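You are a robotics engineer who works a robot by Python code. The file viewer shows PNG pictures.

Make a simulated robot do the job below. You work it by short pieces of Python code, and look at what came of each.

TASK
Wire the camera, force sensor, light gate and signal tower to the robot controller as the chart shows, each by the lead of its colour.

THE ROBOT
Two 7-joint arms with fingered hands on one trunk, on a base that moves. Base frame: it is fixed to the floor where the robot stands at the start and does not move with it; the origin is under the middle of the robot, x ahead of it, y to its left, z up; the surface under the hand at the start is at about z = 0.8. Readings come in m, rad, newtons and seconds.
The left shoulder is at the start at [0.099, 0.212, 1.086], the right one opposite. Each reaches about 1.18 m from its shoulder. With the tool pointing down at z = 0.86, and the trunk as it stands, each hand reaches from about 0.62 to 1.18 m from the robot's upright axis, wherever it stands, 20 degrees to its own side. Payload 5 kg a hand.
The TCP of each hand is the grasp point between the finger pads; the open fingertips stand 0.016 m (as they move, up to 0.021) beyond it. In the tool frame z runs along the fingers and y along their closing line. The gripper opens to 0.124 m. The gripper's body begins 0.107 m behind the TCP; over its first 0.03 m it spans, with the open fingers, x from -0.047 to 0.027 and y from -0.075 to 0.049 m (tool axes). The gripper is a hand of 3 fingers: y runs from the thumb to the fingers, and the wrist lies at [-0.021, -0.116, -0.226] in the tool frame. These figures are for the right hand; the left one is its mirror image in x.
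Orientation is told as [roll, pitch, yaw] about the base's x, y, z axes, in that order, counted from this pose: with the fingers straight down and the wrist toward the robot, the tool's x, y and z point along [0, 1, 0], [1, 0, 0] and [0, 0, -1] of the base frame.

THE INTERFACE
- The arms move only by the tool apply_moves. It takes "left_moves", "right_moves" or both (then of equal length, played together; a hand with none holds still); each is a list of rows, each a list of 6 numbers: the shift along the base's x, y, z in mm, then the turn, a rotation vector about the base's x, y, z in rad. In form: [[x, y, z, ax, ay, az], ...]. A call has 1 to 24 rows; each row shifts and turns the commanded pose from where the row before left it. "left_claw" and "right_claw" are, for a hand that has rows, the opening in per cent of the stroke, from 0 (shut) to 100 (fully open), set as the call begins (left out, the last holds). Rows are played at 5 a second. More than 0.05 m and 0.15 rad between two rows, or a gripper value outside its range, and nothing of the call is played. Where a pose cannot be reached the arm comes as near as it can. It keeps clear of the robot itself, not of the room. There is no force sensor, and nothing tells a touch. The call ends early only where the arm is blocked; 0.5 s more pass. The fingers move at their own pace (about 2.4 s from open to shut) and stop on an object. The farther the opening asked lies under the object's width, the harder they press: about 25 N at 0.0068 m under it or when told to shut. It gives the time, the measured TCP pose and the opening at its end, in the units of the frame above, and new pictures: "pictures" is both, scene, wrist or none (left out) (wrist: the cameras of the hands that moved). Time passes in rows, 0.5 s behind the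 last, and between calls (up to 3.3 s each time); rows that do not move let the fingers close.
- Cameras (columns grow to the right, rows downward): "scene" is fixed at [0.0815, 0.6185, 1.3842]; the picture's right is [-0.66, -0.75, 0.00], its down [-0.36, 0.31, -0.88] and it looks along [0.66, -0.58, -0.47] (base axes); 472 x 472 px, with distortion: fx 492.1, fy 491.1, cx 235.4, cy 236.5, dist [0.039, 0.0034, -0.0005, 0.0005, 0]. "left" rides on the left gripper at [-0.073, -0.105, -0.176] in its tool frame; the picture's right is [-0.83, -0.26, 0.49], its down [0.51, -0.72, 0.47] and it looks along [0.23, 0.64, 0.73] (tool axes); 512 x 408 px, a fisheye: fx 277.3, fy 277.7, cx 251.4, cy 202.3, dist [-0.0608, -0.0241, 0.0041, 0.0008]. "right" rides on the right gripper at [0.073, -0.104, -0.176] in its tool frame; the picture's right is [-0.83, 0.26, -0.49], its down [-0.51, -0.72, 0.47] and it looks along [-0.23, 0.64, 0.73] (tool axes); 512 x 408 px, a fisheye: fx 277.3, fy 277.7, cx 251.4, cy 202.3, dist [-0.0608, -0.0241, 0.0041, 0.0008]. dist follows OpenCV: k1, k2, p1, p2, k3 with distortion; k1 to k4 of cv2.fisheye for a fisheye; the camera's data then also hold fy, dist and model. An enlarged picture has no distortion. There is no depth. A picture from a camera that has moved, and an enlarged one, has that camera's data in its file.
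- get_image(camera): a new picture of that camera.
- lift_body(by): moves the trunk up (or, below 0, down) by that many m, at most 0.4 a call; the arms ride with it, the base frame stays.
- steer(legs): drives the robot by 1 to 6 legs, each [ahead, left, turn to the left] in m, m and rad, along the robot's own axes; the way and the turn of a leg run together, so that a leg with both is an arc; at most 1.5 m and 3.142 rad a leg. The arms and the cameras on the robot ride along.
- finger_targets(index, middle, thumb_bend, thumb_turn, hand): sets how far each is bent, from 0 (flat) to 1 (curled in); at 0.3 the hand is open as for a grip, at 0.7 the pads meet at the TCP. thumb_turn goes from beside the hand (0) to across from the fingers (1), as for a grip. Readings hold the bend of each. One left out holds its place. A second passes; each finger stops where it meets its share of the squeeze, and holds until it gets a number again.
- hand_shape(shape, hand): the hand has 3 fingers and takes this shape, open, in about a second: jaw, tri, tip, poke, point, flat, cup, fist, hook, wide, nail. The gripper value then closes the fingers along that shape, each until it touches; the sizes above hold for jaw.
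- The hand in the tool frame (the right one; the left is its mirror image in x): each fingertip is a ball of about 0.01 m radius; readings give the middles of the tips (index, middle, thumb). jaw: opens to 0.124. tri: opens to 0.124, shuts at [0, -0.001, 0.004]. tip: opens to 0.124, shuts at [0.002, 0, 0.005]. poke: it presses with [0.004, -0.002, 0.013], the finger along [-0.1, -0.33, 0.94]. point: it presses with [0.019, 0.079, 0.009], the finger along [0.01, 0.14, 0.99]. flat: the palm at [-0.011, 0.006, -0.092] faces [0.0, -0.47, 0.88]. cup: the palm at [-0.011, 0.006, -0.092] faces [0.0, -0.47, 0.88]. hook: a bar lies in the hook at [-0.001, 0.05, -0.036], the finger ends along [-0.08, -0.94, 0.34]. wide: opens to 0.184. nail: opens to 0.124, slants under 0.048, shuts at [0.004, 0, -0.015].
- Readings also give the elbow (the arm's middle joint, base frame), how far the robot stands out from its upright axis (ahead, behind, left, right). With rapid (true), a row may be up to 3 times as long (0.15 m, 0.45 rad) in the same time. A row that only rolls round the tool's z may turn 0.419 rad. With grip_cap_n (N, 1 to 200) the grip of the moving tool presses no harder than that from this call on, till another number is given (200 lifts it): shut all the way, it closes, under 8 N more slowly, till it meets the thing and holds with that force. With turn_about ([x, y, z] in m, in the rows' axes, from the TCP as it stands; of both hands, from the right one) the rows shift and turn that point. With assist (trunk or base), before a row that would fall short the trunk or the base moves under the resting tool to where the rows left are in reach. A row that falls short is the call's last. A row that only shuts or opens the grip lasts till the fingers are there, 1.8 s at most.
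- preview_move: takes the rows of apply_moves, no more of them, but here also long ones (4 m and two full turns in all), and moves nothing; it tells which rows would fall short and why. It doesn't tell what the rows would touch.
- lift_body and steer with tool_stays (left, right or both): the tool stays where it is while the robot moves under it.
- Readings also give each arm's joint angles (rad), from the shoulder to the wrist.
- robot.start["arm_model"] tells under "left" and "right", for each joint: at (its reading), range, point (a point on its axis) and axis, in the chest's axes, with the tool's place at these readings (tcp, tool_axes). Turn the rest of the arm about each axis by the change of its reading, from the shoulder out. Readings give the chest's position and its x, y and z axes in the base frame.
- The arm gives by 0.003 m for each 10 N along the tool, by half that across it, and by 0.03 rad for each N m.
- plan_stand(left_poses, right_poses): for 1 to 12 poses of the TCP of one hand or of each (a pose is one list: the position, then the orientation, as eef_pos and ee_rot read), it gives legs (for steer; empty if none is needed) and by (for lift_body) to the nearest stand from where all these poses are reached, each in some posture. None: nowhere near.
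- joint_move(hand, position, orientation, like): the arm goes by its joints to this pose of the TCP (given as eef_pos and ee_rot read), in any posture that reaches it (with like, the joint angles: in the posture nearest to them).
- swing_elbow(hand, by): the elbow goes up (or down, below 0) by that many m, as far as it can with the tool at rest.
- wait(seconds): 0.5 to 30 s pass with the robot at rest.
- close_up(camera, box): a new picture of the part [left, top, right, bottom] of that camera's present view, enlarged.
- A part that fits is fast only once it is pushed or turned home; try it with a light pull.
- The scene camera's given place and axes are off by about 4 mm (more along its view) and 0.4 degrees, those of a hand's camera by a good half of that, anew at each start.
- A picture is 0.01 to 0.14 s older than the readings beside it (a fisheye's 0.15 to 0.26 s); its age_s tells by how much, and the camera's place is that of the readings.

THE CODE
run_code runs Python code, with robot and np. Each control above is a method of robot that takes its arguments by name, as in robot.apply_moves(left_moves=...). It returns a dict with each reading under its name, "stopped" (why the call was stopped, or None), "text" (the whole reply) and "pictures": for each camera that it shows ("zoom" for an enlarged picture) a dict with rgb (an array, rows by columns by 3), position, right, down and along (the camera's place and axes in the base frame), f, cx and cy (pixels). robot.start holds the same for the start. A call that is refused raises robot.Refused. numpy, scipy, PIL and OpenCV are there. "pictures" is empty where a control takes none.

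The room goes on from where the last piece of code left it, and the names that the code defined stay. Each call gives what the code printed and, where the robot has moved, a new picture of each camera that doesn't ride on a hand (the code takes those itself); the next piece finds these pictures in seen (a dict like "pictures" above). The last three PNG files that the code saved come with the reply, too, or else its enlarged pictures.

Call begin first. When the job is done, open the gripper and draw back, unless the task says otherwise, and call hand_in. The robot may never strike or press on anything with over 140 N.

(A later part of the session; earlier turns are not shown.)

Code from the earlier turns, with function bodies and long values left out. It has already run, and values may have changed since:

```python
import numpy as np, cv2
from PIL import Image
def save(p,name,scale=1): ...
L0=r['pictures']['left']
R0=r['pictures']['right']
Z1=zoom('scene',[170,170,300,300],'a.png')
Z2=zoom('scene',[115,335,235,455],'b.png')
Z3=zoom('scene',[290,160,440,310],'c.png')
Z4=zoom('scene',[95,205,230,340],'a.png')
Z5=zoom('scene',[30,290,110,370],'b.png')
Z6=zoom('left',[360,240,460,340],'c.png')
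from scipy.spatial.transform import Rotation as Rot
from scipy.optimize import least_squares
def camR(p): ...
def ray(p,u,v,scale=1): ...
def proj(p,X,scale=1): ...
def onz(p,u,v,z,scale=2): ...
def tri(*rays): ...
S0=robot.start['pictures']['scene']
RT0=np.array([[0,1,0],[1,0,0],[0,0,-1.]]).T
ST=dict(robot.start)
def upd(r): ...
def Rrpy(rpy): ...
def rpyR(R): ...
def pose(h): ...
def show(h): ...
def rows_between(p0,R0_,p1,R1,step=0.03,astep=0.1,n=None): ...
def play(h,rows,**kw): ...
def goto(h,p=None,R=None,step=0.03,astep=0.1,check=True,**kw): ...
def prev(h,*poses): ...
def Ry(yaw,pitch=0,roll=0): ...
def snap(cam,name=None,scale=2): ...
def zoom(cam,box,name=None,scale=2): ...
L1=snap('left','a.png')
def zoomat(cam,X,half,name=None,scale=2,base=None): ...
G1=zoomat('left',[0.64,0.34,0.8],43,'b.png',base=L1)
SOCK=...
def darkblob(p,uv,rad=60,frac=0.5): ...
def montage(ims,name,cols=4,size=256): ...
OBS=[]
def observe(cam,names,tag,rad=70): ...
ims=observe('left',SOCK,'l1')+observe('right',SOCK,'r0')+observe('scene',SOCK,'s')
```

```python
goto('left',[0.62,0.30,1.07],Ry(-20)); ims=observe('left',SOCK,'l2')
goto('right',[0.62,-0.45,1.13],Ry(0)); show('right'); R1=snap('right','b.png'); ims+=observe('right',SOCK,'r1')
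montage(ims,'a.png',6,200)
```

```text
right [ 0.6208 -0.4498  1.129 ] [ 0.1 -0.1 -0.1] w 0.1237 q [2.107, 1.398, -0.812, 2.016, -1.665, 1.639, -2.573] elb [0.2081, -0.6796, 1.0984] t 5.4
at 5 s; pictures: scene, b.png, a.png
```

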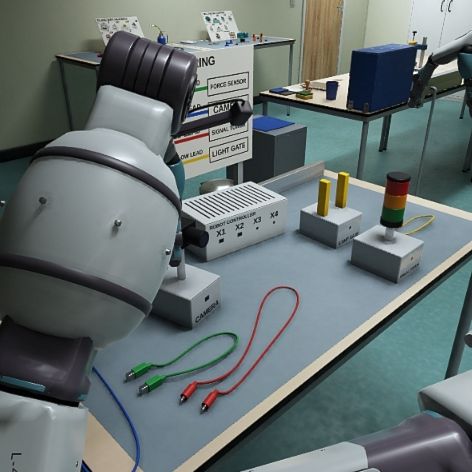

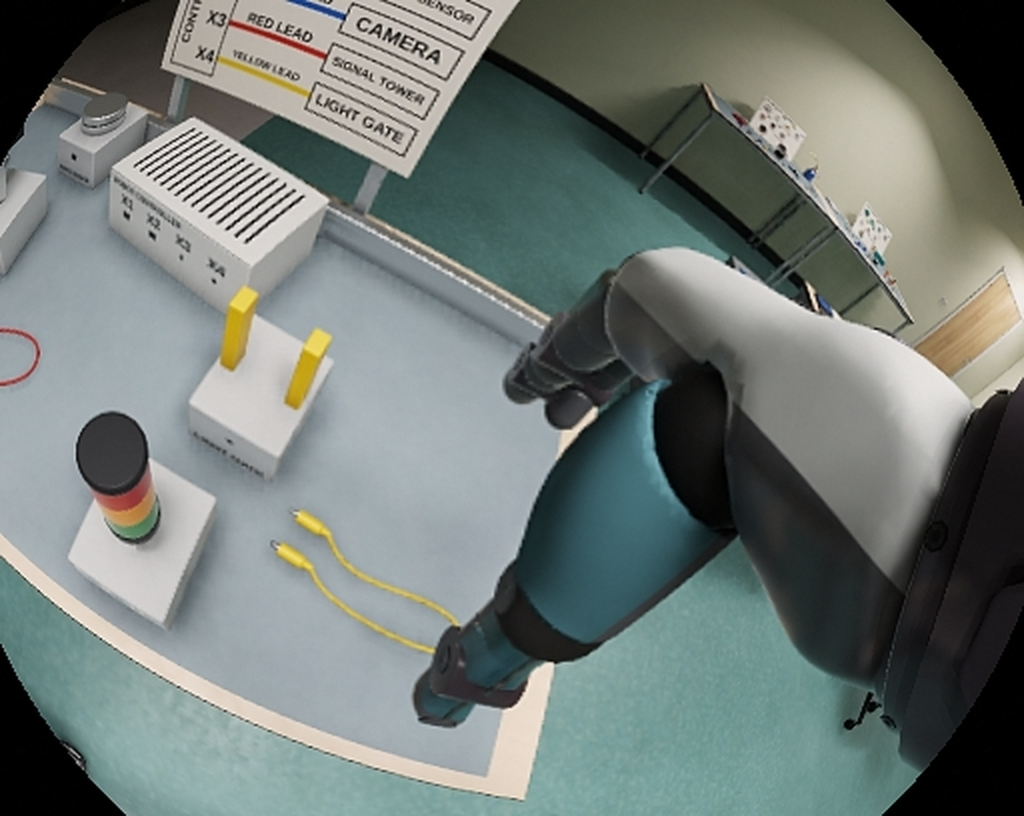

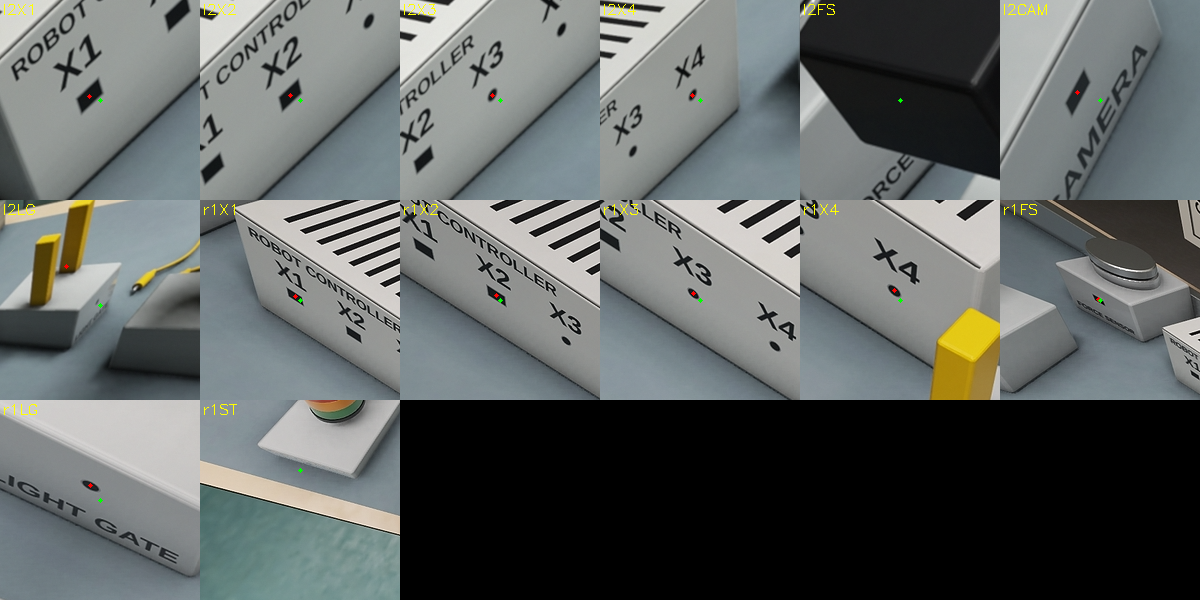

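```python
OBS=[o for o in OBS if not(o['tag']=='l2' and o['name']=='LG')]
goto('left',[0.66,0.16,1.08],Ry(-55)); show('left'); ims=observe('left',SOCK,'l3')
goto('left',[0.66,-0.02,1.08],Ry(-90)); show('left'); ims+=observe('left',SOCK,'l4'); L4=snap('left','b.png')
montage(ims,'a.png',6,200)
```

```text
left [0.6606 0.1601 1.0784] [ -0.3   0.2 -55.1] w 0.1237 q [1.841, 0.747, -0.539, 1.988, 1.532, -1.747, 0.117] elb [0.4507, 0.5269, 0.9821] t 7.3
left [ 0.6593 -0.0193  1.0812] [  0.    0.2 -90. ] w 0.1237 q [1.932, 0.389, -0.675, 1.789, 1.642, -1.765, -0.243] elb [0.5441, 0.3723, 0.9854] t 9.2
at 9 s; pictures: scene, b.png, a.png
```

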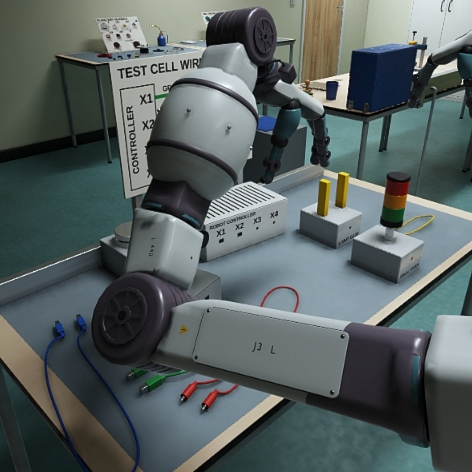

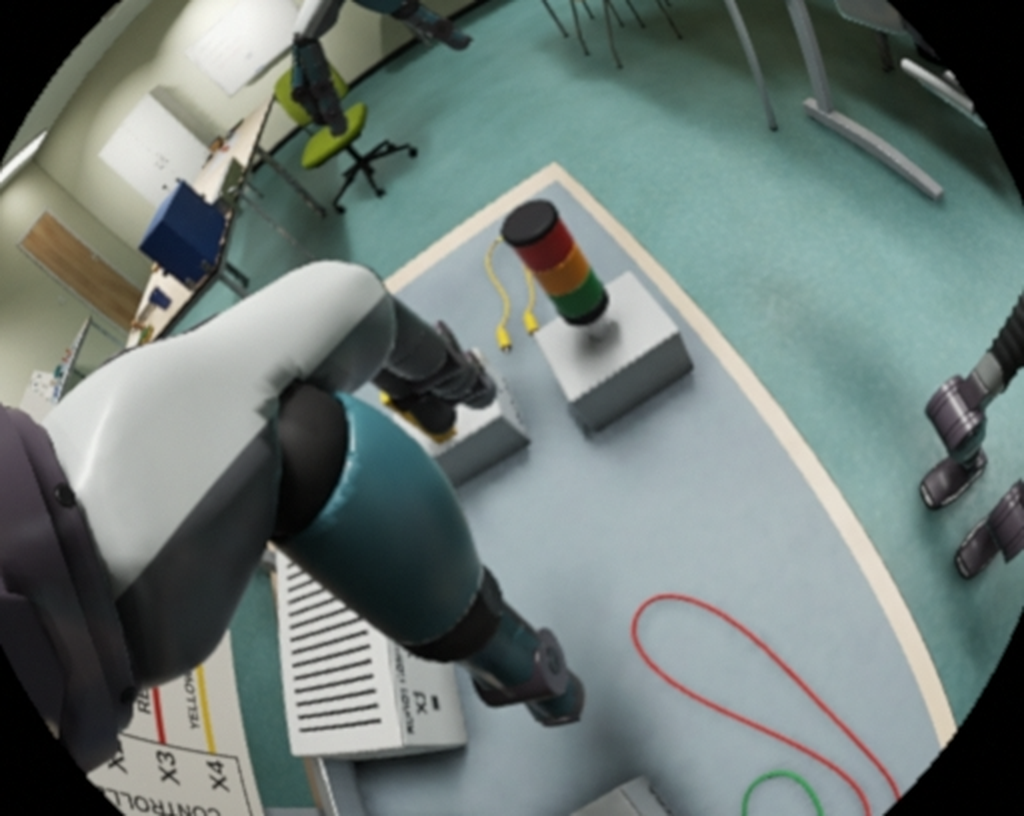

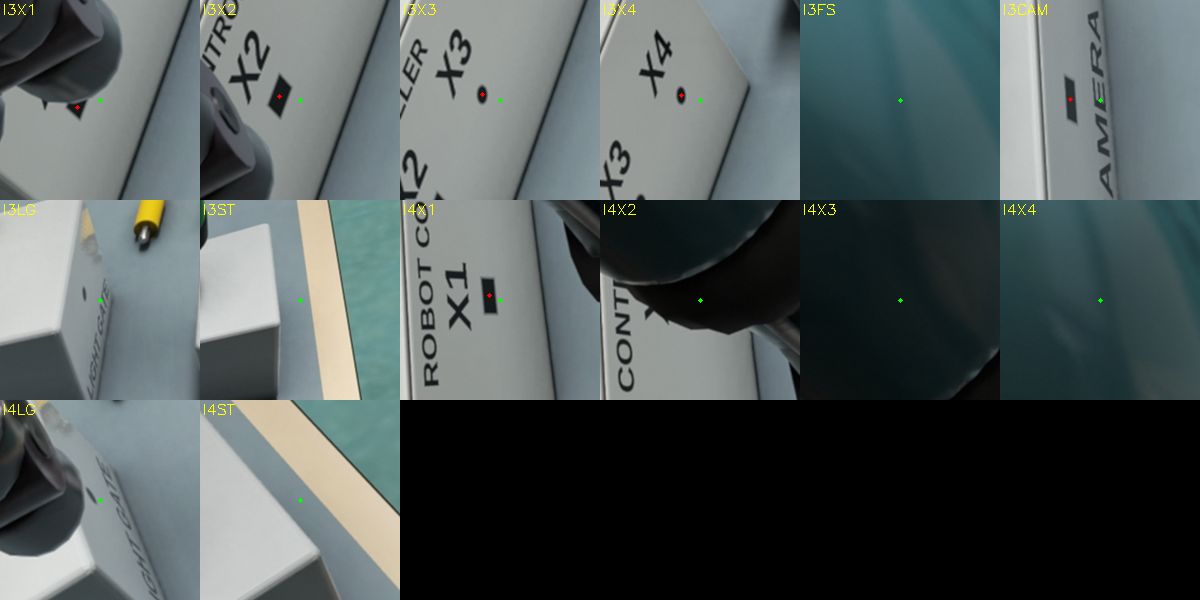

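```python
OBS=[o for o in OBS if not(o['tag']=='l3' and o['name']=='X1')]
r=upd(robot.lift_body(by=0.15,tool_stays='both')); show('left'); show('right'); print(ST['chest position'],ST['chest axes'],ST['stands out'],ST['trunk travel left (down, up)'])
ims=[]
Z=[0]*6
for sh in ['tip','nail','jaw']:
    upd(robot.hand_shape(shape=sh,hand='left'))
    upd(robot.apply_moves(left_moves=[Z],left_claw=10))
    upd(robot.wait(seconds=1))
    print(sh,ST['left_gripper_width'],ST['left_fingertips'],ST['left_bend'])
    p,R=pose('left')
    ims.append(zoomat('left',p,70)['rgb']); ims.append(zoomat('scene',p+[0,0,0.02],45)['rgb']); ims.append(zoomat('right',p+[0,0,0.02],45)['rgb'])
montage(ims,'a.png',3,400)
```

```text
left [ 0.6601 -0.0195  1.0801] [  0.1   0.1 -89.8] w 0.1237 q [1.604, 0.463, -0.775, 1.82, 1.527, -1.607, -0.389] elb [0.479, 0.3995, 1.0563] t 12.0
right [ 0.6221 -0.4486  1.1291] [ 0.   0.  -0.1] w 0.1237 q [1.813, 1.506, -1.016, 2.107, -1.792, 1.309, -2.527] elb [0.1376, -0.6864, 1.231] t 12.0
[0.0565, -0.0003, 1.2367] [[0.8821, 0.0, -0.4711], [0.0, 1.0, 0.0001], [0.4711, 0.0, 0.8821]] [0.734, 0.263, 0.494, 0.769] [-0.425, 0.138]
tip 0.0109 [[-0.0017, 0.0152, 0.0065], [0.0131, -0.0043, -0.0569], [0.0004, -0.017, 0.0028]] [0.65, 0.93, 0.66, 1.0]
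nail 0.0122 [[-0.0056, 0.0157, -0.015], [0.0131, -0.0043, -0.0569], [-0.0029, -0.0173, -0.0165]] [0.73, 0.93, 0.5, 1.0]
jaw 0.0106 [[-0.0075, 0.0162, 0.0049], [0.0157, 0.0162, 0.0051], [0.0004, -0.0175, 0.0035]] [0.66, 0.66, 0.67, 1.0]
at 26 s; pictures: scene, a.png
```

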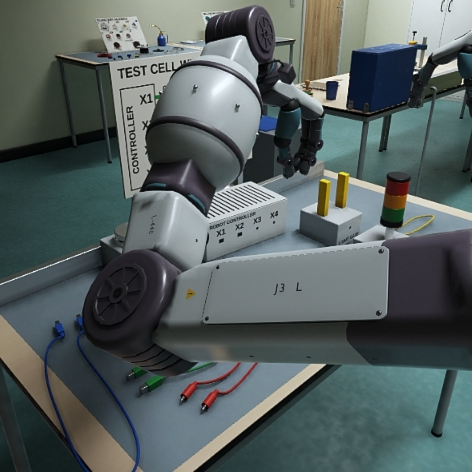

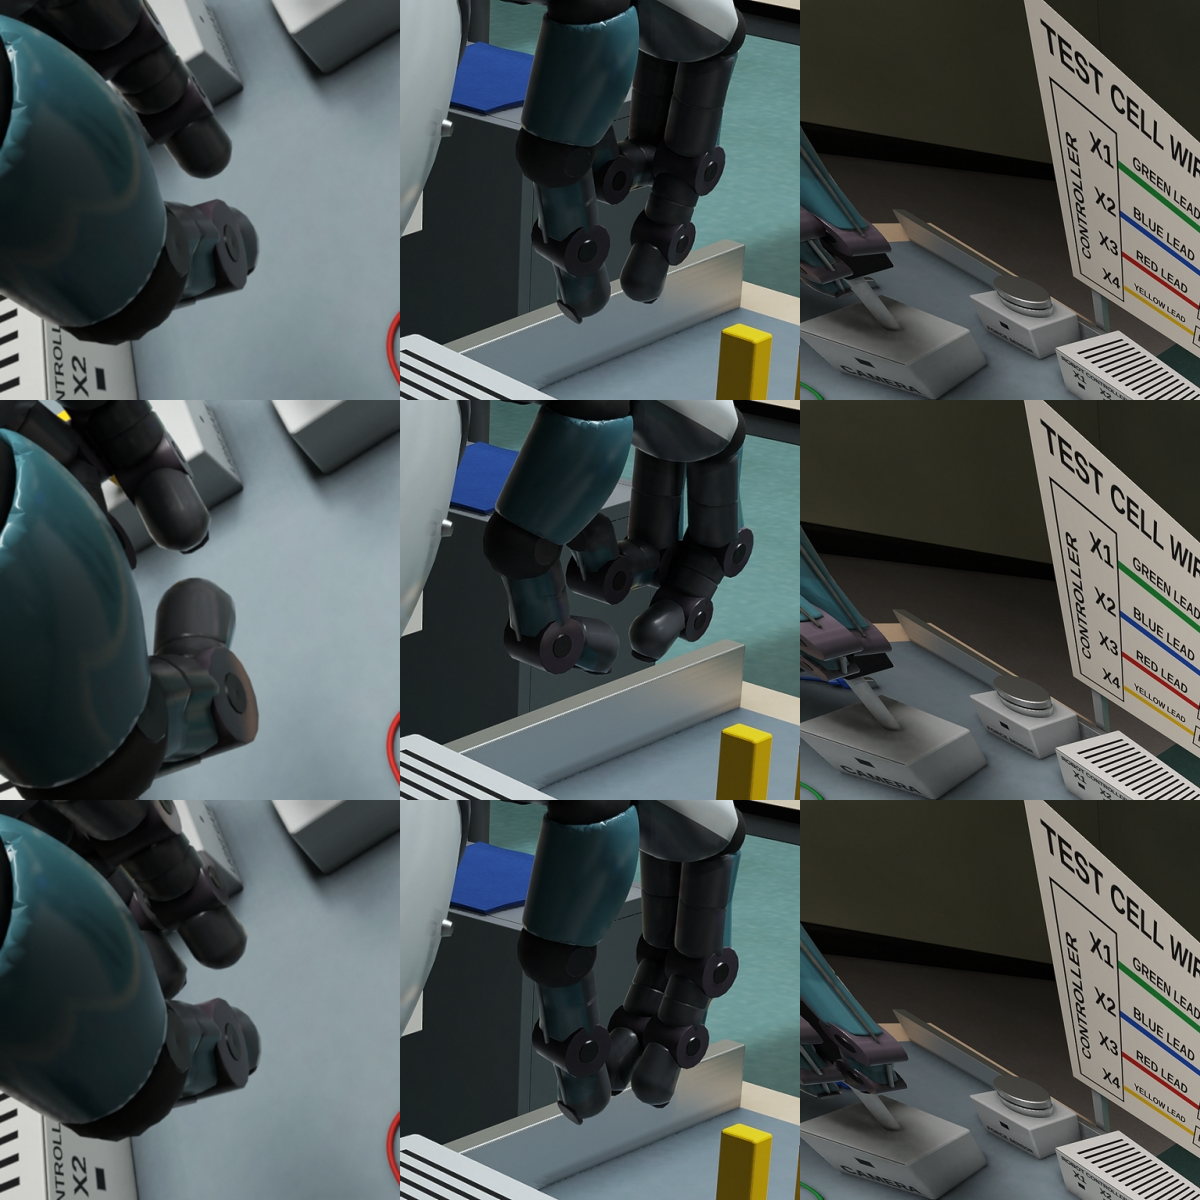

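```python
def corr(p,cal):
    """corrected copy of picture's camera"""
    q=dict(p); x=cal[p['cam']]; Rc=camR(p)
    if p['cam']=='scene': pos=np.array(p['position'])+x[:3]
    else: pos=np.array(p['position'])+p['tcp'][1]@x[:3]
    Rn=Rc@Rot.from_rotvec(x[3:6]).as_matrix()
    q['position']=pos; q['right'],q['down'],q['along']=Rn[:,0],Rn[:,1],Rn[:,2]
    return q
def bundle(OBS,verbose=True):
    names=sorted({o['name'] for o in OBS}); cams=['scene','left','right']
    tags=sorted({o['tag'] for o in OBS if o['cam']!='scene'})
    def un(x):
        cal={c:x[6*i:6*i+6] for i,c in enumerate(cams)}
        P={n:x[18+3*i:21+3*i] for i,n in enumerate(names)}
        k=18+3*len(names); T={t:x[k+6*i:k+6*i+6] for i,t in enumerate(tags)}
        return cal,P,T
    pre=[]
    for o in OBS:
        org,d=ray(o['p'],*o['uv']); Rc=camR(o['p']); pre.append((org,Rc,Rc.T@d,None if o['cam']=='scene' else o['p']['tcp'][1]))
    def f(x,det=False):
        cal,P,T=un(x); r=[]; dd=[]
        for o,(org,Rc,dc,Rt) in zip(OBS,pre):
            c=cal[o['cam']].copy()
            if o['cam']!='scene': c=c+T[o['tag']]; og=org+Rt@c[:3]
            else: og=org+c[:3]
            d=Rc@Rot.from_rotvec(c[3:]).apply(dc); v=P[o['name']]-og; e=np.cross(v,d)
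            r+=list(e/np.linalg.norm(v)/o.get('sig',0.0005)); dd.append(np.linalg.norm(e)*1000)
        if det: return dd
        r+=list(cal['scene'][:3]/0.005)+list(cal['scene'][3:]/0.007)
        for c in ['left','right']: r+=list(cal[c][:3]/0.0025)+list(cal[c][3:]/0.004)
        for t in tags: r+=list(T[t][:3]/0.0005)+list(T[t][3:]/0.0015)
        for n in names: r+=list((P[n]-SOCK[n])/0.05)
        return np.array(r)
    x0=np.r_[np.zeros(18),np.concatenate([SOCK[n] for n in names]),np.zeros(6*len(tags))]
    s=least_squares(f,x0,loss='soft_l1',f_scale=2,x_scale=0.001)
    cal,P,T=un(s.x); sd=np.sqrt(np.diag(np.linalg.inv(s.jac.T@s.jac))); cs,Ps,_=un(sd)
    if verbose:
        for c in cams: print(c,(cal[c]*1000).round(1),'sd',(cs[c]*1000).round(1))
        for n in names: print(n,P[n],(Ps[n]*1000).round(1))
        print(' '.join(f"{o['tag']}{o['name']}:{d:.1f}" for o,d in zip(OBS,f(s.x,True))))
        print({t:(T[t]*1000).round(1).tolist() for t in tags})
    return cal,P
Z4['cam']='scene'; bl=darkblob(Z4,(190,192)); OBS.append(dict(tag='s',cam='scene',name='FS',p=Z4,uv=bl[1],hull=bl[2]))
CAL,P=bundle(OBS)
AM=robot.start['arm_model']
def chest(): return np.array(ST['chest position']),np.array(ST['chest axes']).T
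def fk(h,q,ch=None):
    m=AM[h]; R=np.eye(3); t=np.zeros(3); pts=[]; axs=[]
    for i in range(7):
        a=np.array(m['axis'][i]); a/=np.linalg.norm(a); p=np.array(m['point'][i])
        pts.append(R@p+t); axs.append(R@a)
        Ri=Rot.from_rotvec(a*(q[i]-m['at'][i])).as_matrix()
        t=R@(p-Ri@p)+t; R=R@Ri
    tcp=R@np.array(m['tcp'])+t; Rt=R@np.array(m['tool_axes']).T
    c,C=ch if ch is not None else chest()
    return c+C@tcp,C@Rt,np.array(pts)@C.T+c,np.array(axs)@C.T
for h in ['left','right']:
    p,R,pts,_=fk(h,ST[h+'_joint angles']); print(p,pose(h)[0],np.degrees(rpyR(R))); print(pts)
```

```text
scene [ 0.8  5.2  2.1  8.4 -2.1 -2.5] sd [3.1 3.  3.6 3.2 3.  3. ]
left [-0.7 -0.4 -0.8  1.   7.  -0.9] sd [1.2 1.3 2.  2.6 2.4 2.1]
right [-1.   1.2  1.6 -2.2 -1.2  1.9] sd [2.  1.7 2.  2.9 3.  2.3]
CAM [0.7051 0.1557 0.8437] [1.7 1.  2.6]
FS [0.901  0.1606 0.8432] [2.5 1.4 2.7]
LG [ 0.7136 -0.295   0.8445] [1.8 1.8 2.5]
ST [ 0.5311 -0.2699  0.8462] [19.8 39.4 23.9]
X1 [ 0.868  -0.0136  0.8434] [2.2 1.4 2.6]
X2 [ 0.8643 -0.0674  0.8436] [2.2 1.5 2.6]
X3 [ 0.8606 -0.1214  0.8436] [2.2 1.6 2.6]
X4 [ 0.8568 -0.1753  0.8438] [2.2 1.7 2.6]
l1X1:0.2 l1X2:0.0 l1X3:0.2 l1X4:0.2 l1FS:0.2 l1CAM:0.1 r0X1:0.1 r0X2:0.1 r0X3:0.0 r0X4:0.0 r0FS:0.3 r0CAM:0.1 r0LG:0.1 sX1:0.1 sX2:0.1 sX3:0.1 sX4:0.1 sCAM:0.2 sLG:0.2 sST:0.0 l2X1:0.1 l2X2:0.1 l2X3:0.1 l2X4:0.2 l2CAM:0.1 r1X1:0.1 r1X2:0.1 r1X3:0.1 r1X4:0.1 r1FS:0.1 r1LG:0.1 l3X2:0.1 l3X3:0.1 l3X4:0.1 l3CAM:0.2 l4X1:0.1 sFS:0.1
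{'l1': [0.4, -0.1, -0.2, 1.1, -0.1, -0.0], 'l2': [-0.1, 0.2, 0.1, -0.0, 0.3, 1.1], 'l3': [-0.7, 0.2, 0.2, 0.8, 1.7, -1.6], 'l4': [0.3, -0.3, -0.1, -2.0, -0.9, 0.3], 'r0': [-0.0, 0.0, 0.3, -1.4, -0.2, -1.7], 'r1': [-0.0, 0.0, -0.3, 1.0, 0.0, 2.1]}
[ 0.6595 -0.0204  1.0799] [ 0.6601 -0.0199  1.0794] [  0.1021   0.0689 -89.8283]
[[0.074  0.1277 1.2274]
 [0.074  0.2115 1.2274]
 [0.1894 0.2754 1.1706]
 [0.4798 0.4018 1.0563]
 [0.5665 0.3104 1.1297]
 [0.6801 0.0951 1.3056]
 [0.6802 0.0621 1.2616]]
[ 0.6204 -0.4496  1.1295] [ 0.6209 -0.4495  1.1293] [ 0.028  -0.0739  0.015 ]
[[ 0.074  -0.1282  1.2274]
 [ 0.074  -0.2119  1.2274]
 [ 0.083  -0.3551  1.2252]
 [ 0.1382 -0.6874  1.2308]
 [ 0.2686 -0.6384  1.274 ]
 [ 0.5044 -0.4711  1.3548]
 [ 0.5376 -0.4712  1.311 ]]
at 26 s; pictures: none, as the robot has not moved
```

```python
SOCK.update({k:list(v) for k,v in P.items()})
for p in [Z1,Z2,Z3,Z4,Z5,S0]: p['cam']='scene'
for p,h in [(L0,'left'),(Z6,'left'),(R0,'right')]:
    p['cam']=h; p['tcp']=(np.array(robot.start[h+'_eef_pos']),Rrpy(robot.start[h+'_ee_rot']))
def cr(p,u,v,s=2): return ray(corr(p,CAL),u,v,s)
def cz(p,u,v,z,s=2): return onz(corr(p,CAL),u,v,z,s)
def T(name,*a):
    X,e=tri(*[cr(*t) for t in a]); print(name,X,[float(t) for t in e]); return X
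for nm,a,b in [('topFR',(424,578),(235,375)),('topBR',(598,484),(340,313)),('topBL',(645,562),(366,343)),('topFL',(468,657),(266,405)),('botFL',(495,675),(272,450)),('botBL',(666,585),(371,388))]:
    T(nm,(G1,*a),(Z2,*b))
T('ctrl top FL',(Z1,260,397),(L0,878,205),(R0,222,283)); T('ctrl top FR',(Z1,849,208),(L0,979,152),(R0,428,420))
T('ctrl top BL',(Z1,16,244),(R0,309,210)); T('ctrl top BR',(Z1,583,82),(R0,483,323))
T('ctrl bot FL',(Z1,266,667),(L0,885,256),(R0,218,333))
T('cam top FL',(Z4,666,667),(L1,795,335)); T('cam top FR',(Z4,877,500),(L1,863,246)); T('cam top BL',(Z4,332,532),(L1,671,254)); T('cam top BR',(Z4,555,383),(R0,126,272))
T('cam head FL',(Z4,603,165),(L1,755,125)); T('cam head BL',(Z4,431,108),(L1,667,106)); T('cam head BR',(Z4,530,58),(L1,700,81)); T('lens',(Z4,762,240),(L1,815,164))
T('fs top FL',(Z4,243,372),(L0,757,276)); T('fs top FR',(Z4,500,268),(R0,176,247)); T('fs disc',(Z4,255,168),(L0,750,210),(R0,186,180))
T('lg top FL',(Z3,305,408),(R1,190,398)); T('lg top FR',(Z3,458,334),(R1,277,454)); T('lg post1',(Z3,223,130),(R1,245,299)); T('lg post2',(Z3,341,85),(R1,317,341))
T('st top FL',(Z3,698,615),(R1,68,558)); T('st top FR',(Z3,840,513),(R1,162,623)); T('st top BR',(Z3,553,408),(R1,216,498)); T('st tower',(Z3,682,101),(R1,112,450))
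for n,uv in [('y1 tip',(295,513)),('y1 back',(328,533)),('y2 tip',(274,544)),('y2 back',(310,567))]: print(n,cz(R1,*uv,0.806))
print('table',cz(L0,506,342,.8),cz(L0,726,796,.8),cz(R1,525,799,.8), cz(R0,100,118,.8))
print('chart',T('BL',(S0,125,197,1),(L0,727,143)),T('BR',(S0,252,158,1),(R0,555,302)))
def topview(pics,name,z=0.802,x=(0.35,1.1),y=(-0.7,0.55),res=0.0012):
    xs=np.arange(x[1],x[0],-res); ys=np.arange(y[1],y[0],-res)
    XX,YY=np.meshgrid(xs,ys,indexing='ij'); X=np.c_[XX.ravel(),YY.ravel(),np.full(XX.size,z)]
    out=np.zeros(XX.shape+(3,),np.uint8)
    for p,ylo,yhi in pics:
        uv=proj(corr(p,CAL),X).astype(np.float32).reshape(XX.shape+(2,))
        im=cv2.remap(p['rgb'],uv[...,0],uv[...,1],cv2.INTER_CUBIC); m=(YY>=ylo)&(YY<yhi); out[m]=im[m]
    for gx in np.arange(np.ceil(x[0]*10)/10,x[1],0.1):
        r=int((x[1]-gx)/res); cv2.line(out,(0,r),(out.shape[1],r),(255,255,255),1); cv2.putText(out,f'{gx:.1f}',(0,r-2),0,0.45,(255,255,0),1)
    for gy in np.arange(np.ceil(y[0]*10)/10,y[1],0.1):
        c=int((y[1]-gy)/res); cv2.line(out,(c,0),(c,out.shape[0]),(255,255,255),1); cv2.putText(out,f'{gy:.1f}',(c+2,12),0,0.45,(255,255,0),1)
    Image.fromarray(out).save(name)
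topview([(L0,0.05,1),(R0,-0.22,0.05),(R1,-1,-0.22)],'a.png')
```

```text
topFR [0.6227 0.3465 0.8118] [0.0, 0.0]
topBR [0.6233 0.3212 0.8126] [0.3, 0.3]
topBL [0.613  0.3213 0.8117] [0.0, 0.0]
topFL [0.6118 0.346  0.8114] [0.0, 0.0]
botFL [0.6121 0.3456 0.7986] [0.1, 0.1]
botBL [0.613  0.321  0.7991] [0.1, 0.1]
ctrl top FL [0.869  0.0299 0.8977] [0.9, 1.4, 1.7]
ctrl top FR [ 0.8536 -0.2149  0.8975] [0.4, 1.8, 1.5]
ctrl top BL [1.0204 0.0168 0.8958] [0.5, 0.5]
ctrl top BR [ 1.0028 -0.2251  0.8993] [2.4, 2.4]
ctrl bot FL [0.87   0.0261 0.8066] [6.0, 6.3, 3.6]
cam top FL [0.6894 0.2032 0.8692] [1.3, 1.3]
cam top FR [0.7158 0.1127 0.8702] [0.1, 0.1]
cam top BL [0.8099 0.2314 0.8635] [0.2, 0.2]
cam top BR [0.8327 0.1417 0.8681] [1.3, 1.3]
cam head FL [0.7626 0.1613 0.9715] [4.6, 4.6]
cam head BL [0.7994 0.1948 0.9861] [0.9, 0.9]
cam head BR [0.785  0.1724 0.9996] [0.4, 0.4]
lens [0.6989 0.1623 0.9766] [0.0, 0.0]
fs top FL [0.9044 0.2043 0.8631] [0.6, 0.6]
fs top FR [0.8955 0.1171 0.8707] [0.9, 0.9]
fs disc [0.96   0.1646 0.8989] [1.2, 0.8, 0.7]
lg top FL [ 0.7159 -0.2459  0.8672] [1.1, 1.1]
lg top FR [ 0.7157 -0.3408  0.869 ] [0.8, 0.8]
lg post1 [ 0.7738 -0.2576  0.9578] [0.8, 0.8]
lg post2 [ 0.774  -0.3278  0.9594] [0.0, 0.0]
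st top FL [ 0.5312 -0.2244  0.8655] [0.5, 0.5]
st top FR [ 0.5364 -0.3212  0.868 ] [0.6, 0.6]
st top BR [ 0.6524 -0.3143  0.8684] [0.3, 0.3]
st tower [ 0.5935 -0.2692  1.0188] [0.4, 0.4]
y1 tip [ 0.7016 -0.3782  0.806 ]
y1 back [ 0.7006 -0.4149  0.806 ]
y2 tip [ 0.6634 -0.3739  0.806 ]
y2 back [ 0.6612 -0.4132  0.806 ]
table [1.0867 0.5079 0.8   ] [0.4506 0.4726 0.8   ] [ 0.5149 -0.702   0.8   ] [1.0841 0.5079 0.8   ]
BL [1.0384 0.1299 0.9385] [0.9, 0.9]
BR [ 1.0604 -0.2845  0.9366] [1.5, 1.5]
chart [1.0384 0.1299 0.9385] [ 1.0604 -0.2845  0.9366]
at 26 s; pictures: a.png
```

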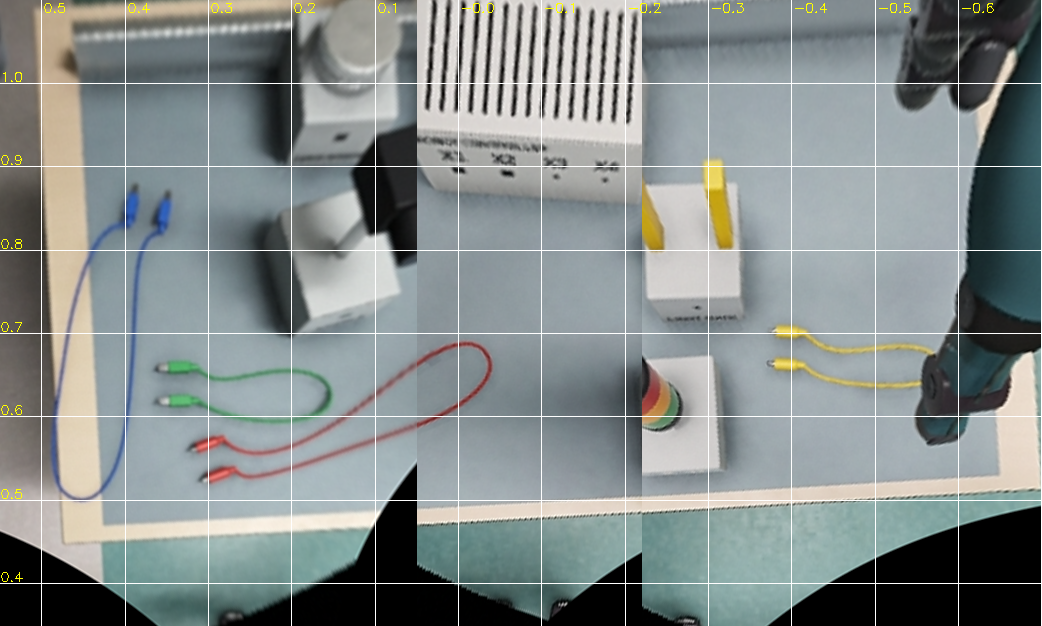

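```python
ANG={'X1':-3.96,'X2':-3.96,'X3':-3.96,'X4':-3.96,'FS':-5,'CAM':15,'LG':0,'ST':3}
def frame(n):
    a=np.radians(ANG[n]); d=np.array([np.cos(a),np.sin(a),0]); l=np.array([-np.sin(a),np.cos(a),0]); return np.array([d,l,[0,0,1]]).T
def onplane(r,X0,n):
    o,d=r; return o+d*np.dot(X0-o,n)/np.dot(d,n)
def rect(p,X0,e1,e2,half,res,s=None):
    a=np.arange(-half,half,res)+res/2; A,B=np.meshgrid(a,-a)
    X=X0+A.reshape(-1,1)*e1+B.reshape(-1,1)*e2
    uv=proj(corr(p,CAL),X).astype(np.float32).reshape(A.shape+(2,))
    return cv2.remap(p['rgb'],uv[...,0],uv[...,1],cv2.INTER_CUBIC)
ims=[]
for o in OBS:
    if o['tag'] in('s','r0') and o['name']!='ST':
        F=frame(o['name']); X0=np.array(SOCK[o['name']])
        H=np.array([(onplane(cr(o['p'],*h,1),X0,F[:,0])-X0)@F for h in o['hull']])*1000
        print(o['tag'],o['name'],(H.max(0)-H.min(0)).round(1))
        im=rect(o['p'],X0,-F[:,1],F[:,2],0.0125,0.0001); im=np.clip(255*(im/255.)**0.6,0,255).astype(np.uint8); ims.append(im)
montage(ims,'a.png',5,250)
for nm,a,b in [('tongue root topL',(455,641),(255,396)),('tongue tip topL',(384,681),(211,428)),('tongue tip botL',(403,704),(213,472)),('tongue topR',(353,630),(192,408)),('relief',(700,503),(394,326))]:
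    T(nm,(G1,*a),(Z2,*b))
save({'rgb':Z2['rgb'][130:250,80:200]},'b.png',8)
```

```text
r0 X1 [ 0.  13.2  9.3]
r0 X2 [ 0.  13.1  9.2]
r0 X3 [0.  6.6 6.7]
r0 X4 [0.  6.5 6.5]
r0 FS [ 0.  14.9 10.8]
r0 CAM [ 0.  13.3  9.2]
r0 LG [0.  6.4 6.2]
s X1 [ 0.  12.8  9.2]
s X2 [ 0.  12.8  9.2]
s X3 [0.  6.5 6.4]
s X4 [0.  6.3 6.6]
s CAM [ 0.  12.8  9.2]
s LG [0.  6.2 6.4]
s FS [ 0.  12.   9.8]
tongue root topL [0.6141 0.3467 0.8124] [0.3, 0.3]
tongue tip topL [0.6139 0.3572 0.8108] [0.3, 0.3]
tongue tip botL [0.6136 0.358  0.7995] [0.4, 0.4]
tongue topR [0.6208 0.3577 0.8114] [0.0, 0.0]
relief [0.6177 0.3118 0.8071] [0.2, 0.2]
at 26 s; pictures: a.png, b.png
```

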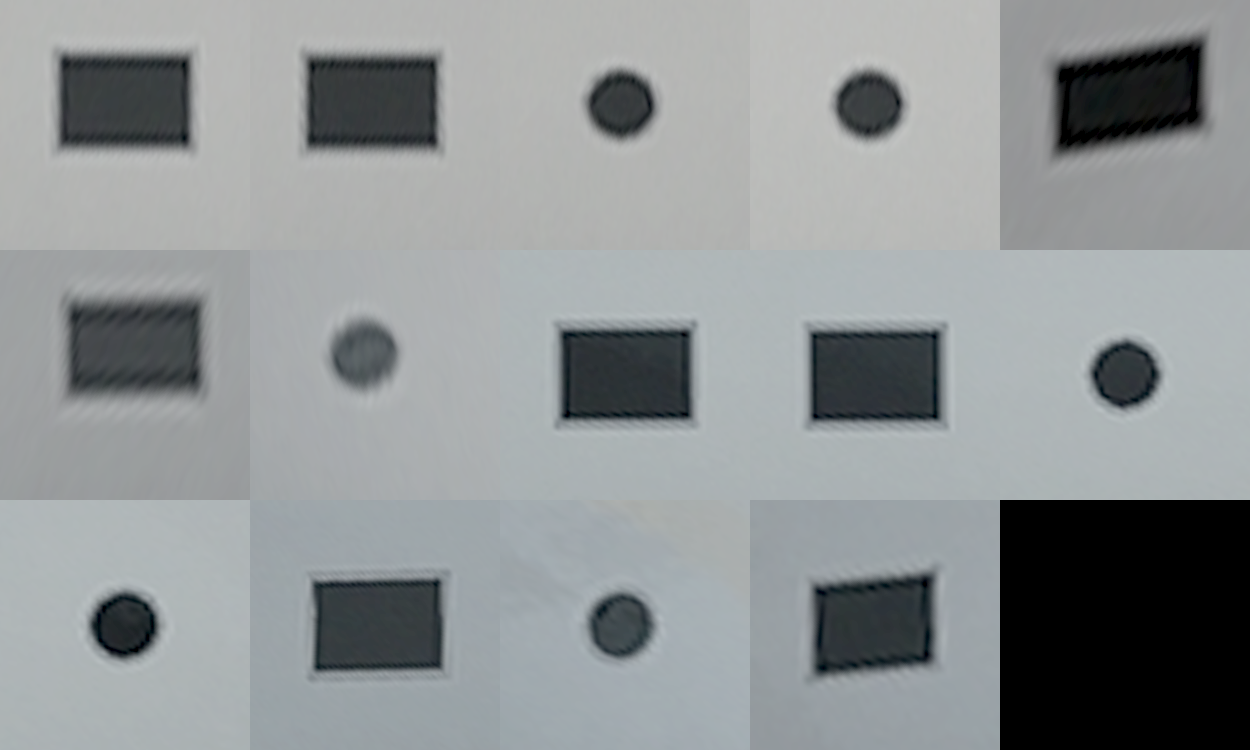

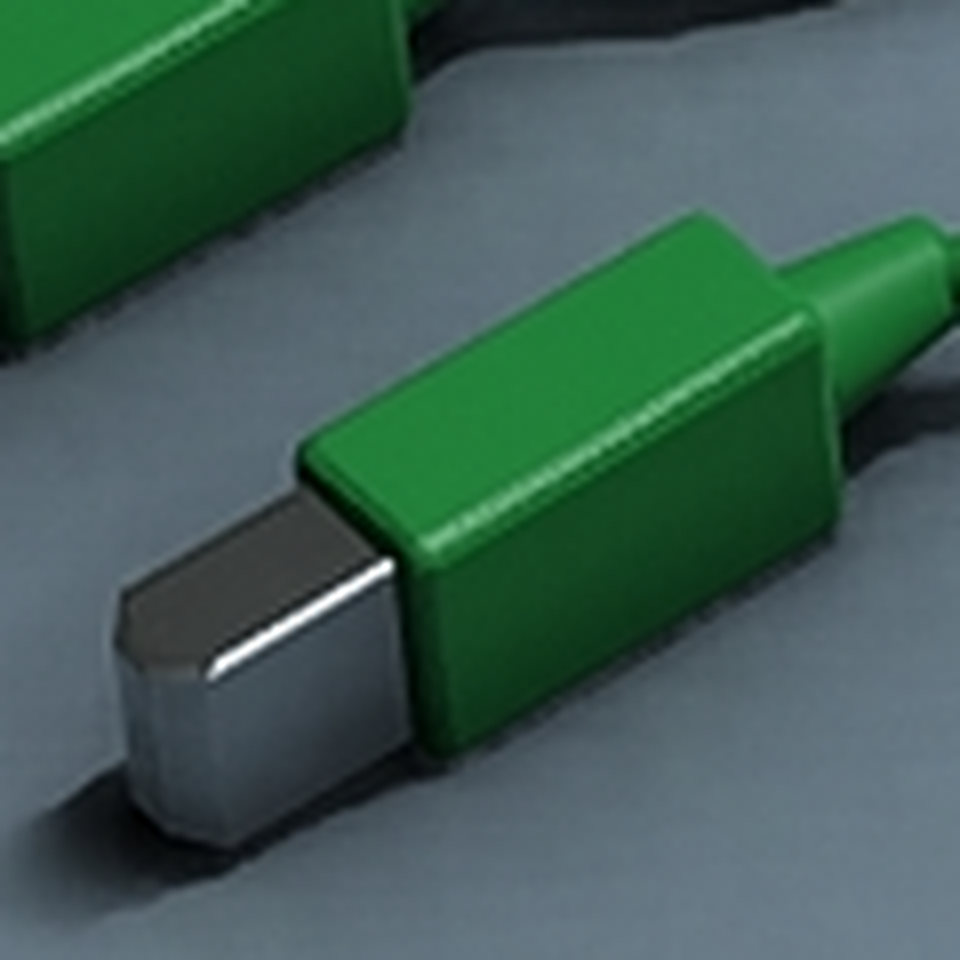

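```python
TZ=0.798
def obox(c,ang,size,z0,z1): return ('box',np.array([c[0],c[1],(z0+z1)/2]),Rot.from_euler('z',ang,degrees=True).as_matrix(),np.array([size[0]/2,size[1]/2,(z1-z0)/2]))
OBST={'ctrl':obox((0.937,-0.098),-3.96,(0.152,0.247),TZ,0.899),'cambox':obox((0.762,0.172),15,(0.124,0.096),TZ,0.869),
'camhead':obox((0.752,0.170),15,(0.112,0.045),0.95,1.002),'campost':obox((0.765,0.172),15,(0.016,0.016),0.86,0.96),
'fs':obox((0.961,0.163),2,(0.12,0.094),TZ,0.869),'fsdisc':obox((0.96,0.164),2,(0.07,0.07),0.86,0.90),
'lg':obox((0.774,-0.294),0,(0.12,0.096),TZ,0.869),'lgp':obox((0.774,-0.293),0,(0.024,0.088),0.86,0.961),
'st':obox((0.593,-0.27),3,(0.12,0.097),TZ,0.869),'tower':obox((0.5935,-0.269),3,(0.052,0.052),0.86,1.021),
'chart':obox((1.06,-0.077),3,(0.03,0.43),0.8,1.26),'rail':obox((1.06,-0.1),3,(0.03,1.16),0.8,0.845),'table':obox((0.80,-0.095),3.1,(0.64,1.18),0.75,TZ)}
def sdf(X,o):
    q=np.abs((X-o[1])@o[2])-o[3]; return np.linalg.norm(np.maximum(q,0),axis=-1)+np.minimum(q.max(-1),0)
HS=np.array([[0,0.017,0.005,0.0105],[0,-0.017,0.003,0.0105],[0,0.031,-0.022,0.016],[0,-0.028,-0.025,0.016],[0.003,0.042,-0.05,0.016],[-0.016,0.035,-0.05,0.016],[0,-0.038,-0.06,0.02],[0,-0.04,-0.09,0.026],[-0.005,0.03,-0.09,0.028],
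 [-0.01,0.012,-0.125,0.038],[-0.01,-0.04,-0.125,0.038],[-0.015,-0.065,-0.16,0.052],[-0.02,-0.09,-0.195,0.055],[0.073,-0.104,-0.176,0.028],[0.045,-0.105,-0.19,0.02]])
def spheres(h,q,opn=0.0,ch=None):
    p,R,pts,_=fk(h,q,ch); S=HS.copy()
    S[[0,2],1]+=opn/2; S[[1,3],1]-=opn/2; S[[4,5],1]+=opn/4; S[6,1]-=opn/4
    if h=='left': S[:,0]*=-1
    C=[p+S[:,:3]@R.T]; r=[S[:,3]]; names=['hand%d'%i for i in range(len(S))]
    for a,b,n,rr,nm in [(pts[1],pts[3],7,0.065,'upper'),(pts[3],pts[5],8,0.073,'fore')]:
        t=np.linspace(0,1,n)[:,None]; C.append(a+(b-a)*t); r.append(np.full(n,rr)); names+=[nm+str(i) for i in range(n)]
    r=np.concatenate(r); r[-1]=0.062
    return np.vstack(C),r,names
OPN={'left':0.0,'right':0.11}
def clear(h,q,skip=0,other=True,oq=None,ch=None,top=3):
    C,r,names=spheres(h,q,OPN[h],ch); out=[]
    for k,o in OBST.items():
        d=(sdf(C,o)-r)[skip:]; i=d.argmin(); out.append((round(float(d[i]),3),k,names[i+skip]))
    if other:
        g='left' if h=='right' else 'right'
        C2,r2,n2=spheres(g,oq if oq is not None else ST[g+'_joint angles'],OPN[g],ch)
        D=np.linalg.norm(C[:,None]-C2[None],axis=-1)-r[:,None]-r2[None]; i,j=np.unravel_index(D.argmin(),D.shape)
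        out.append((round(float(D[i,j]),3),g+n2[j],names[i]))
    return sorted(out)[:top]
def ik(h,p,R,q0,it=40,ch=None):
    q=np.array(q0,float); lim=np.array(AM[h]['range'])
    for _ in range(it):
        pc,Rc,pts,ax=fk(h,q,ch)
        e=np.r_[p-pc,0.3*Rot.from_matrix(R@Rc.T).as_rotvec()]
        if np.linalg.norm(e)<2e-4: break
        J=np.vstack([np.cross(ax,pc-pts).T,0.3*ax.T]); n=np.linalg.norm(e)
        if n>0.08: e=e*0.08/n
        w=np.ones(7)
        for k in range(2):
            Jw=J*w; dq=w*(Jw.T@np.linalg.solve(Jw@Jw.T+1e-4*np.eye(6),e))
            bad=((q+dq<lim[:,0]+0.02)|(q+dq>lim[:,1]-0.02))
            if not bad.any(): break
            w[bad]=0.02
        q=np.clip(q+dq,lim[:,0]+0.02,lim[:,1]-0.02)
    pc,Rc,_,_=fk(h,q,ch)
    return q,np.linalg.norm(np.r_[p-pc,0.3*Rot.from_matrix(R@Rc.T).as_rotvec()])
def sim(h,poses,q0=None,skip=0,verbose=True,other=True,oq=None):
    q=np.array(q0 if q0 is not None else ST[h+'_joint angles']); p0,R0_,_,_=fk(h,q); res=[]
    for p,R in poses:
        p=np.array(p,float); rv=Rot.from_matrix(R@R0_.T).as_rotvec(); n=max(1,int(max(np.linalg.norm(p-p0)/0.025,np.linalg.norm(rv)/0.12))+1)
        worst=(9,); em=0
        for t in np.arange(1,n+1)/n:
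            q,e=ik(h,p0+(p-p0)*t,Rot.from_rotvec(rv*t).as_matrix()@R0_,q); em=max(em,e)
            c=clear(h,q,skip,other,oq); worst=min(worst,c[0])
        if verbose: print(p,'err %.3f'%em,'path',worst,'end',c,'q',q.round(2),'elb',fk(h,q)[2][3].round(2))
        res.append((em,worst,c)); p0,R0_=p,R
    return q,res
print(clear('left',ST['left_joint angles']),clear('right',ST['right_joint angles']))
_=sim('left',[([0.6,0.28,1.08],Ry(20)),([0.55,0.28,0.814],Ry(20)),([0.6,0.0,0.95],Ry(-40)),([0.83,-0.12,0.848],Ry(-94))],skip=2)
_=sim('left',[([0.50,-0.1,1.08],Ry(-87)),([0.50,-0.27,0.848],Ry(-87))],skip=2)
_=sim('left',[([0.87,0.16,1.08],Ry(-88)),([0.87,0.16,0.848],Ry(-88))],skip=2)
_=sim('left',[([0.675,0.15,1.08],Ry(-75,-25)),([0.675,0.15,0.848],Ry(-75,-25))],skip=2)
```

```text
[(0.152, 'camhead', 'hand1'), (0.185, 'table', 'fore0'), (0.195, 'tower', 'hand2')] [(0.177, 'tower', 'hand1'), (0.2, 'lgp', 'hand0'), (0.268, 'lg', 'hand0')]
[0.6  0.28 1.08] err 0.000 path (0.093, 'camhead', 'hand2') end [(0.148, 'camhead', 'hand2'), (0.205, 'campost', 'hand2'), (0.24, 'cambox', 'hand2')] q [ 1.42  1.01 -0.61  2.36  0.91 -1.96  1.23] elb [0.31 0.61 1.09]
[0.55  0.28  0.814] err 0.000 path (0.022, 'table', 'hand2') end [(0.022, 'table', 'hand2'), (0.117, 'cambox', 'hand4'), (0.14, 'camhead', 'hand9')] q [ 0.92  1.12 -0.82  2.38  0.41 -1.53  1.4 ] elb [0.19 0.63 1.03]
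[0.6  0.   0.95] err 0.000 path (0.032, 'table', 'hand2') end [(0.134, 'table', 'fore0'), (0.138, 'camhead', 'hand9'), (0.173, 'cambox', 'hand2')] q [ 1.4   0.65 -0.95  2.23  0.87 -1.47  0.58] elb [0.4  0.48 1.  ]
[ 0.83  -0.12   0.848] err 0.000 path (-0.015, 'camhead', 'fore4') end [(-0.012, 'camhead', 'fore4'), (-0.003, 'ctrl', 'hand5'), (0.048, 'campost', 'fore4')] q [ 1.61  0.18 -1.05  1.07  1.49 -1.31 -0.95] elb [0.51 0.27 1.04]
[ 0.5  -0.1   1.08] err 0.000 path (0.138, 'tower', 'hand2') end [(0.138, 'tower', 'hand2'), (0.166, 'table', 'fore0'), (0.172, 'camhead', 'fore2')] q [ 1.58  0.39 -0.85  2.18  1.41 -1.59  0.06] elb [0.49 0.37 1.04]
[ 0.5   -0.27   0.848] err 0.000 path (0.016, 'tower', 'hand11') end [(0.016, 'tower', 'hand11'), (0.017, 'st', 'hand2'), (0.055, 'table', 'fore0')] q [ 1.35  0.17 -1.19  1.9   0.96 -1.32 -0.05] elb [0.44 0.26 0.93]
[0.87 0.16 1.08] err 0.000 path (0.089, 'camhead', 'hand3') end [(0.104, 'camhead', 'hand3'), (0.116, 'chart', 'hand9'), (0.158, 'campost', 'hand3')] q [ 1.77  0.46 -0.74  1.11  1.56 -1.7  -0.97] elb [0.5  0.4  1.13]
[0.87  0.16  0.848] err 0.000 path (0.015, 'fs', 'hand2') end [(0.015, 'fs', 'hand2'), (0.023, 'cambox', 'hand2'), (0.023, 'fsdisc', 'hand5')] q [ 1.52  0.46 -0.78  1.06  1.49 -1.48 -1.16] elb [0.46 0.4  1.02]
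[0.675 0.15  1.08 ] err 0.000 path (0.077, 'camhead', 'hand3') end [(0.077, 'camhead', 'hand3'), (0.143, 'campost', 'hand3'), (0.16, 'table', 'fore0')] q [ 1.21  0.78 -0.36  1.92  1.74 -1.29 -0.55] elb [0.33 0.54 0.99]
[0.675 0.15  0.848] err 0.000 path (-0.014, 'camhead', 'hand9') end [(-0.014, 'camhead', 'hand9'), (0.012, 'cambox', 'hand3'), (0.045, 'campost', 'hand9')] q [ 0.89  0.73 -0.4   1.8   1.66 -1.12 -0.92] elb [0.25 0.52 0.9 ]
at 26 s; pictures: none, as the robot has not moved
```

```python
r=upd(robot.lift_body(by=0.06,tool_stays='both')); print(ST['chest position'],ST['trunk travel left (down, up)'])
r=upd(robot.swing_elbow(hand='left',by=0.2)); show('left'); print(r['text'][:300])
upd(robot.hand_shape(shape='tip',hand='left')); OPN['left']=0.11
goto('left',[0.60,0.25,1.06],Ry(-10)); show('left'); print(clear('left',ST['left_joint angles']))
```

```text
[0.0388, -0.0002, 1.3006] [-0.485, 0.078]
left [ 0.6598 -0.0191  1.0788] [  0.1   0.1 -89.7] w 0.0105 q [1.915, 0.66, -1.511, 1.778, 1.861, -1.04, -0.529] elb [0.4552, 0.4767, 1.289] t 29.7
clock: 29.7
left_eef_pos: [0.6598, -0.0191, 1.0788]
left_ee_rot: [0.001, 0.002, -1.566]
left_gripper_width: 0.0105
left_shape: jaw
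left_bend: [0.66, 0.66, 0.67, 1.0]
left_fingertips: [[-0.0075, 0.0162, 0.0049], [0.0157, 0.0162, 0.0051], [0.0004, -0.0175, 0.0035]]
left_joint angles: [1.915, 0.66, -1.
left [0.6001 0.2491 1.0613] [-0.4 -0.1 -9.6] w 0.1196 q [2.0, 1.255, -1.644, 2.302, 1.031, -1.145, 1.005] elb [0.2415, 0.6564, 1.2996] t 34.0
[(0.072, 'camhead', 'hand0'), (0.129, 'campost', 'hand0'), (0.18, 'cambox', 'hand0')]
at 34 s; pictures: scene
```

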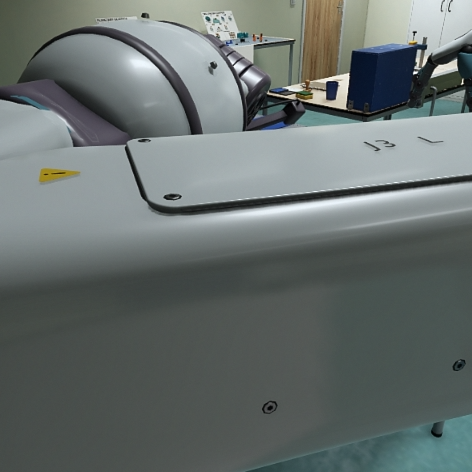

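```python
OBST['scenecam']=obox((0.0815,0.6185),0,(0.05,0.05),1.36,1.41)
def safe(h,p,R,mind=0.02,skip=0,**kw):
    q,res=sim(h,[(p,R)],skip=skip,verbose=False)
    c0=clear(h,ST[h+'_joint angles'],skip)[0][0]
    if res[0][0]>0.004 or res[0][1][0]<min(mind,c0-0.001):
        print('NOT MOVED',res[0],q.round(2)); raise RuntimeError('unsafe')
    return goto(h,np.array(p,float),R,**kw)
def Rt(yaw,tilt=0,roll=0):
    """tool at yaw; tilt>0 leans the fingers toward tool +x; roll>0 leans them toward tool +y"""
    return Ry(yaw)@Rot.from_euler('y',tilt,degrees=True).as_matrix()@Rot.from_euler('x',-roll,degrees=True).as_matrix()
ims=[]
safe('left',[0.60,0.05,1.0],Rt(-10,0,25)); show('left'); ims+=observe('left',SOCK,'l5',40)
safe('left',[0.70,0.0,0.93],Rt(10,0,35)); show('left'); ims+=observe('left',SOCK,'l6',40); L6=snap('left','b.png')
montage(ims,'a.png',6,200)
```

```text
left [0.6007 0.0491 0.9991] [  0.4 -25.3 -10.1] w 0.1199 q [1.707, 0.838, -1.728, 2.419, 0.115, -1.41, 1.588] elb [0.3911, 0.5453, 1.2081] t 35.9
left [0.7012 0.0012 0.9286] [  0.3 -34.7   9.6] w 0.1199 q [1.566, 0.522, -1.738, 2.053, -0.115, -1.705, 1.772] elb [0.4525, 0.4162, 1.1319] t 37.4
at 37 s; pictures: scene, b.png, a.png
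```

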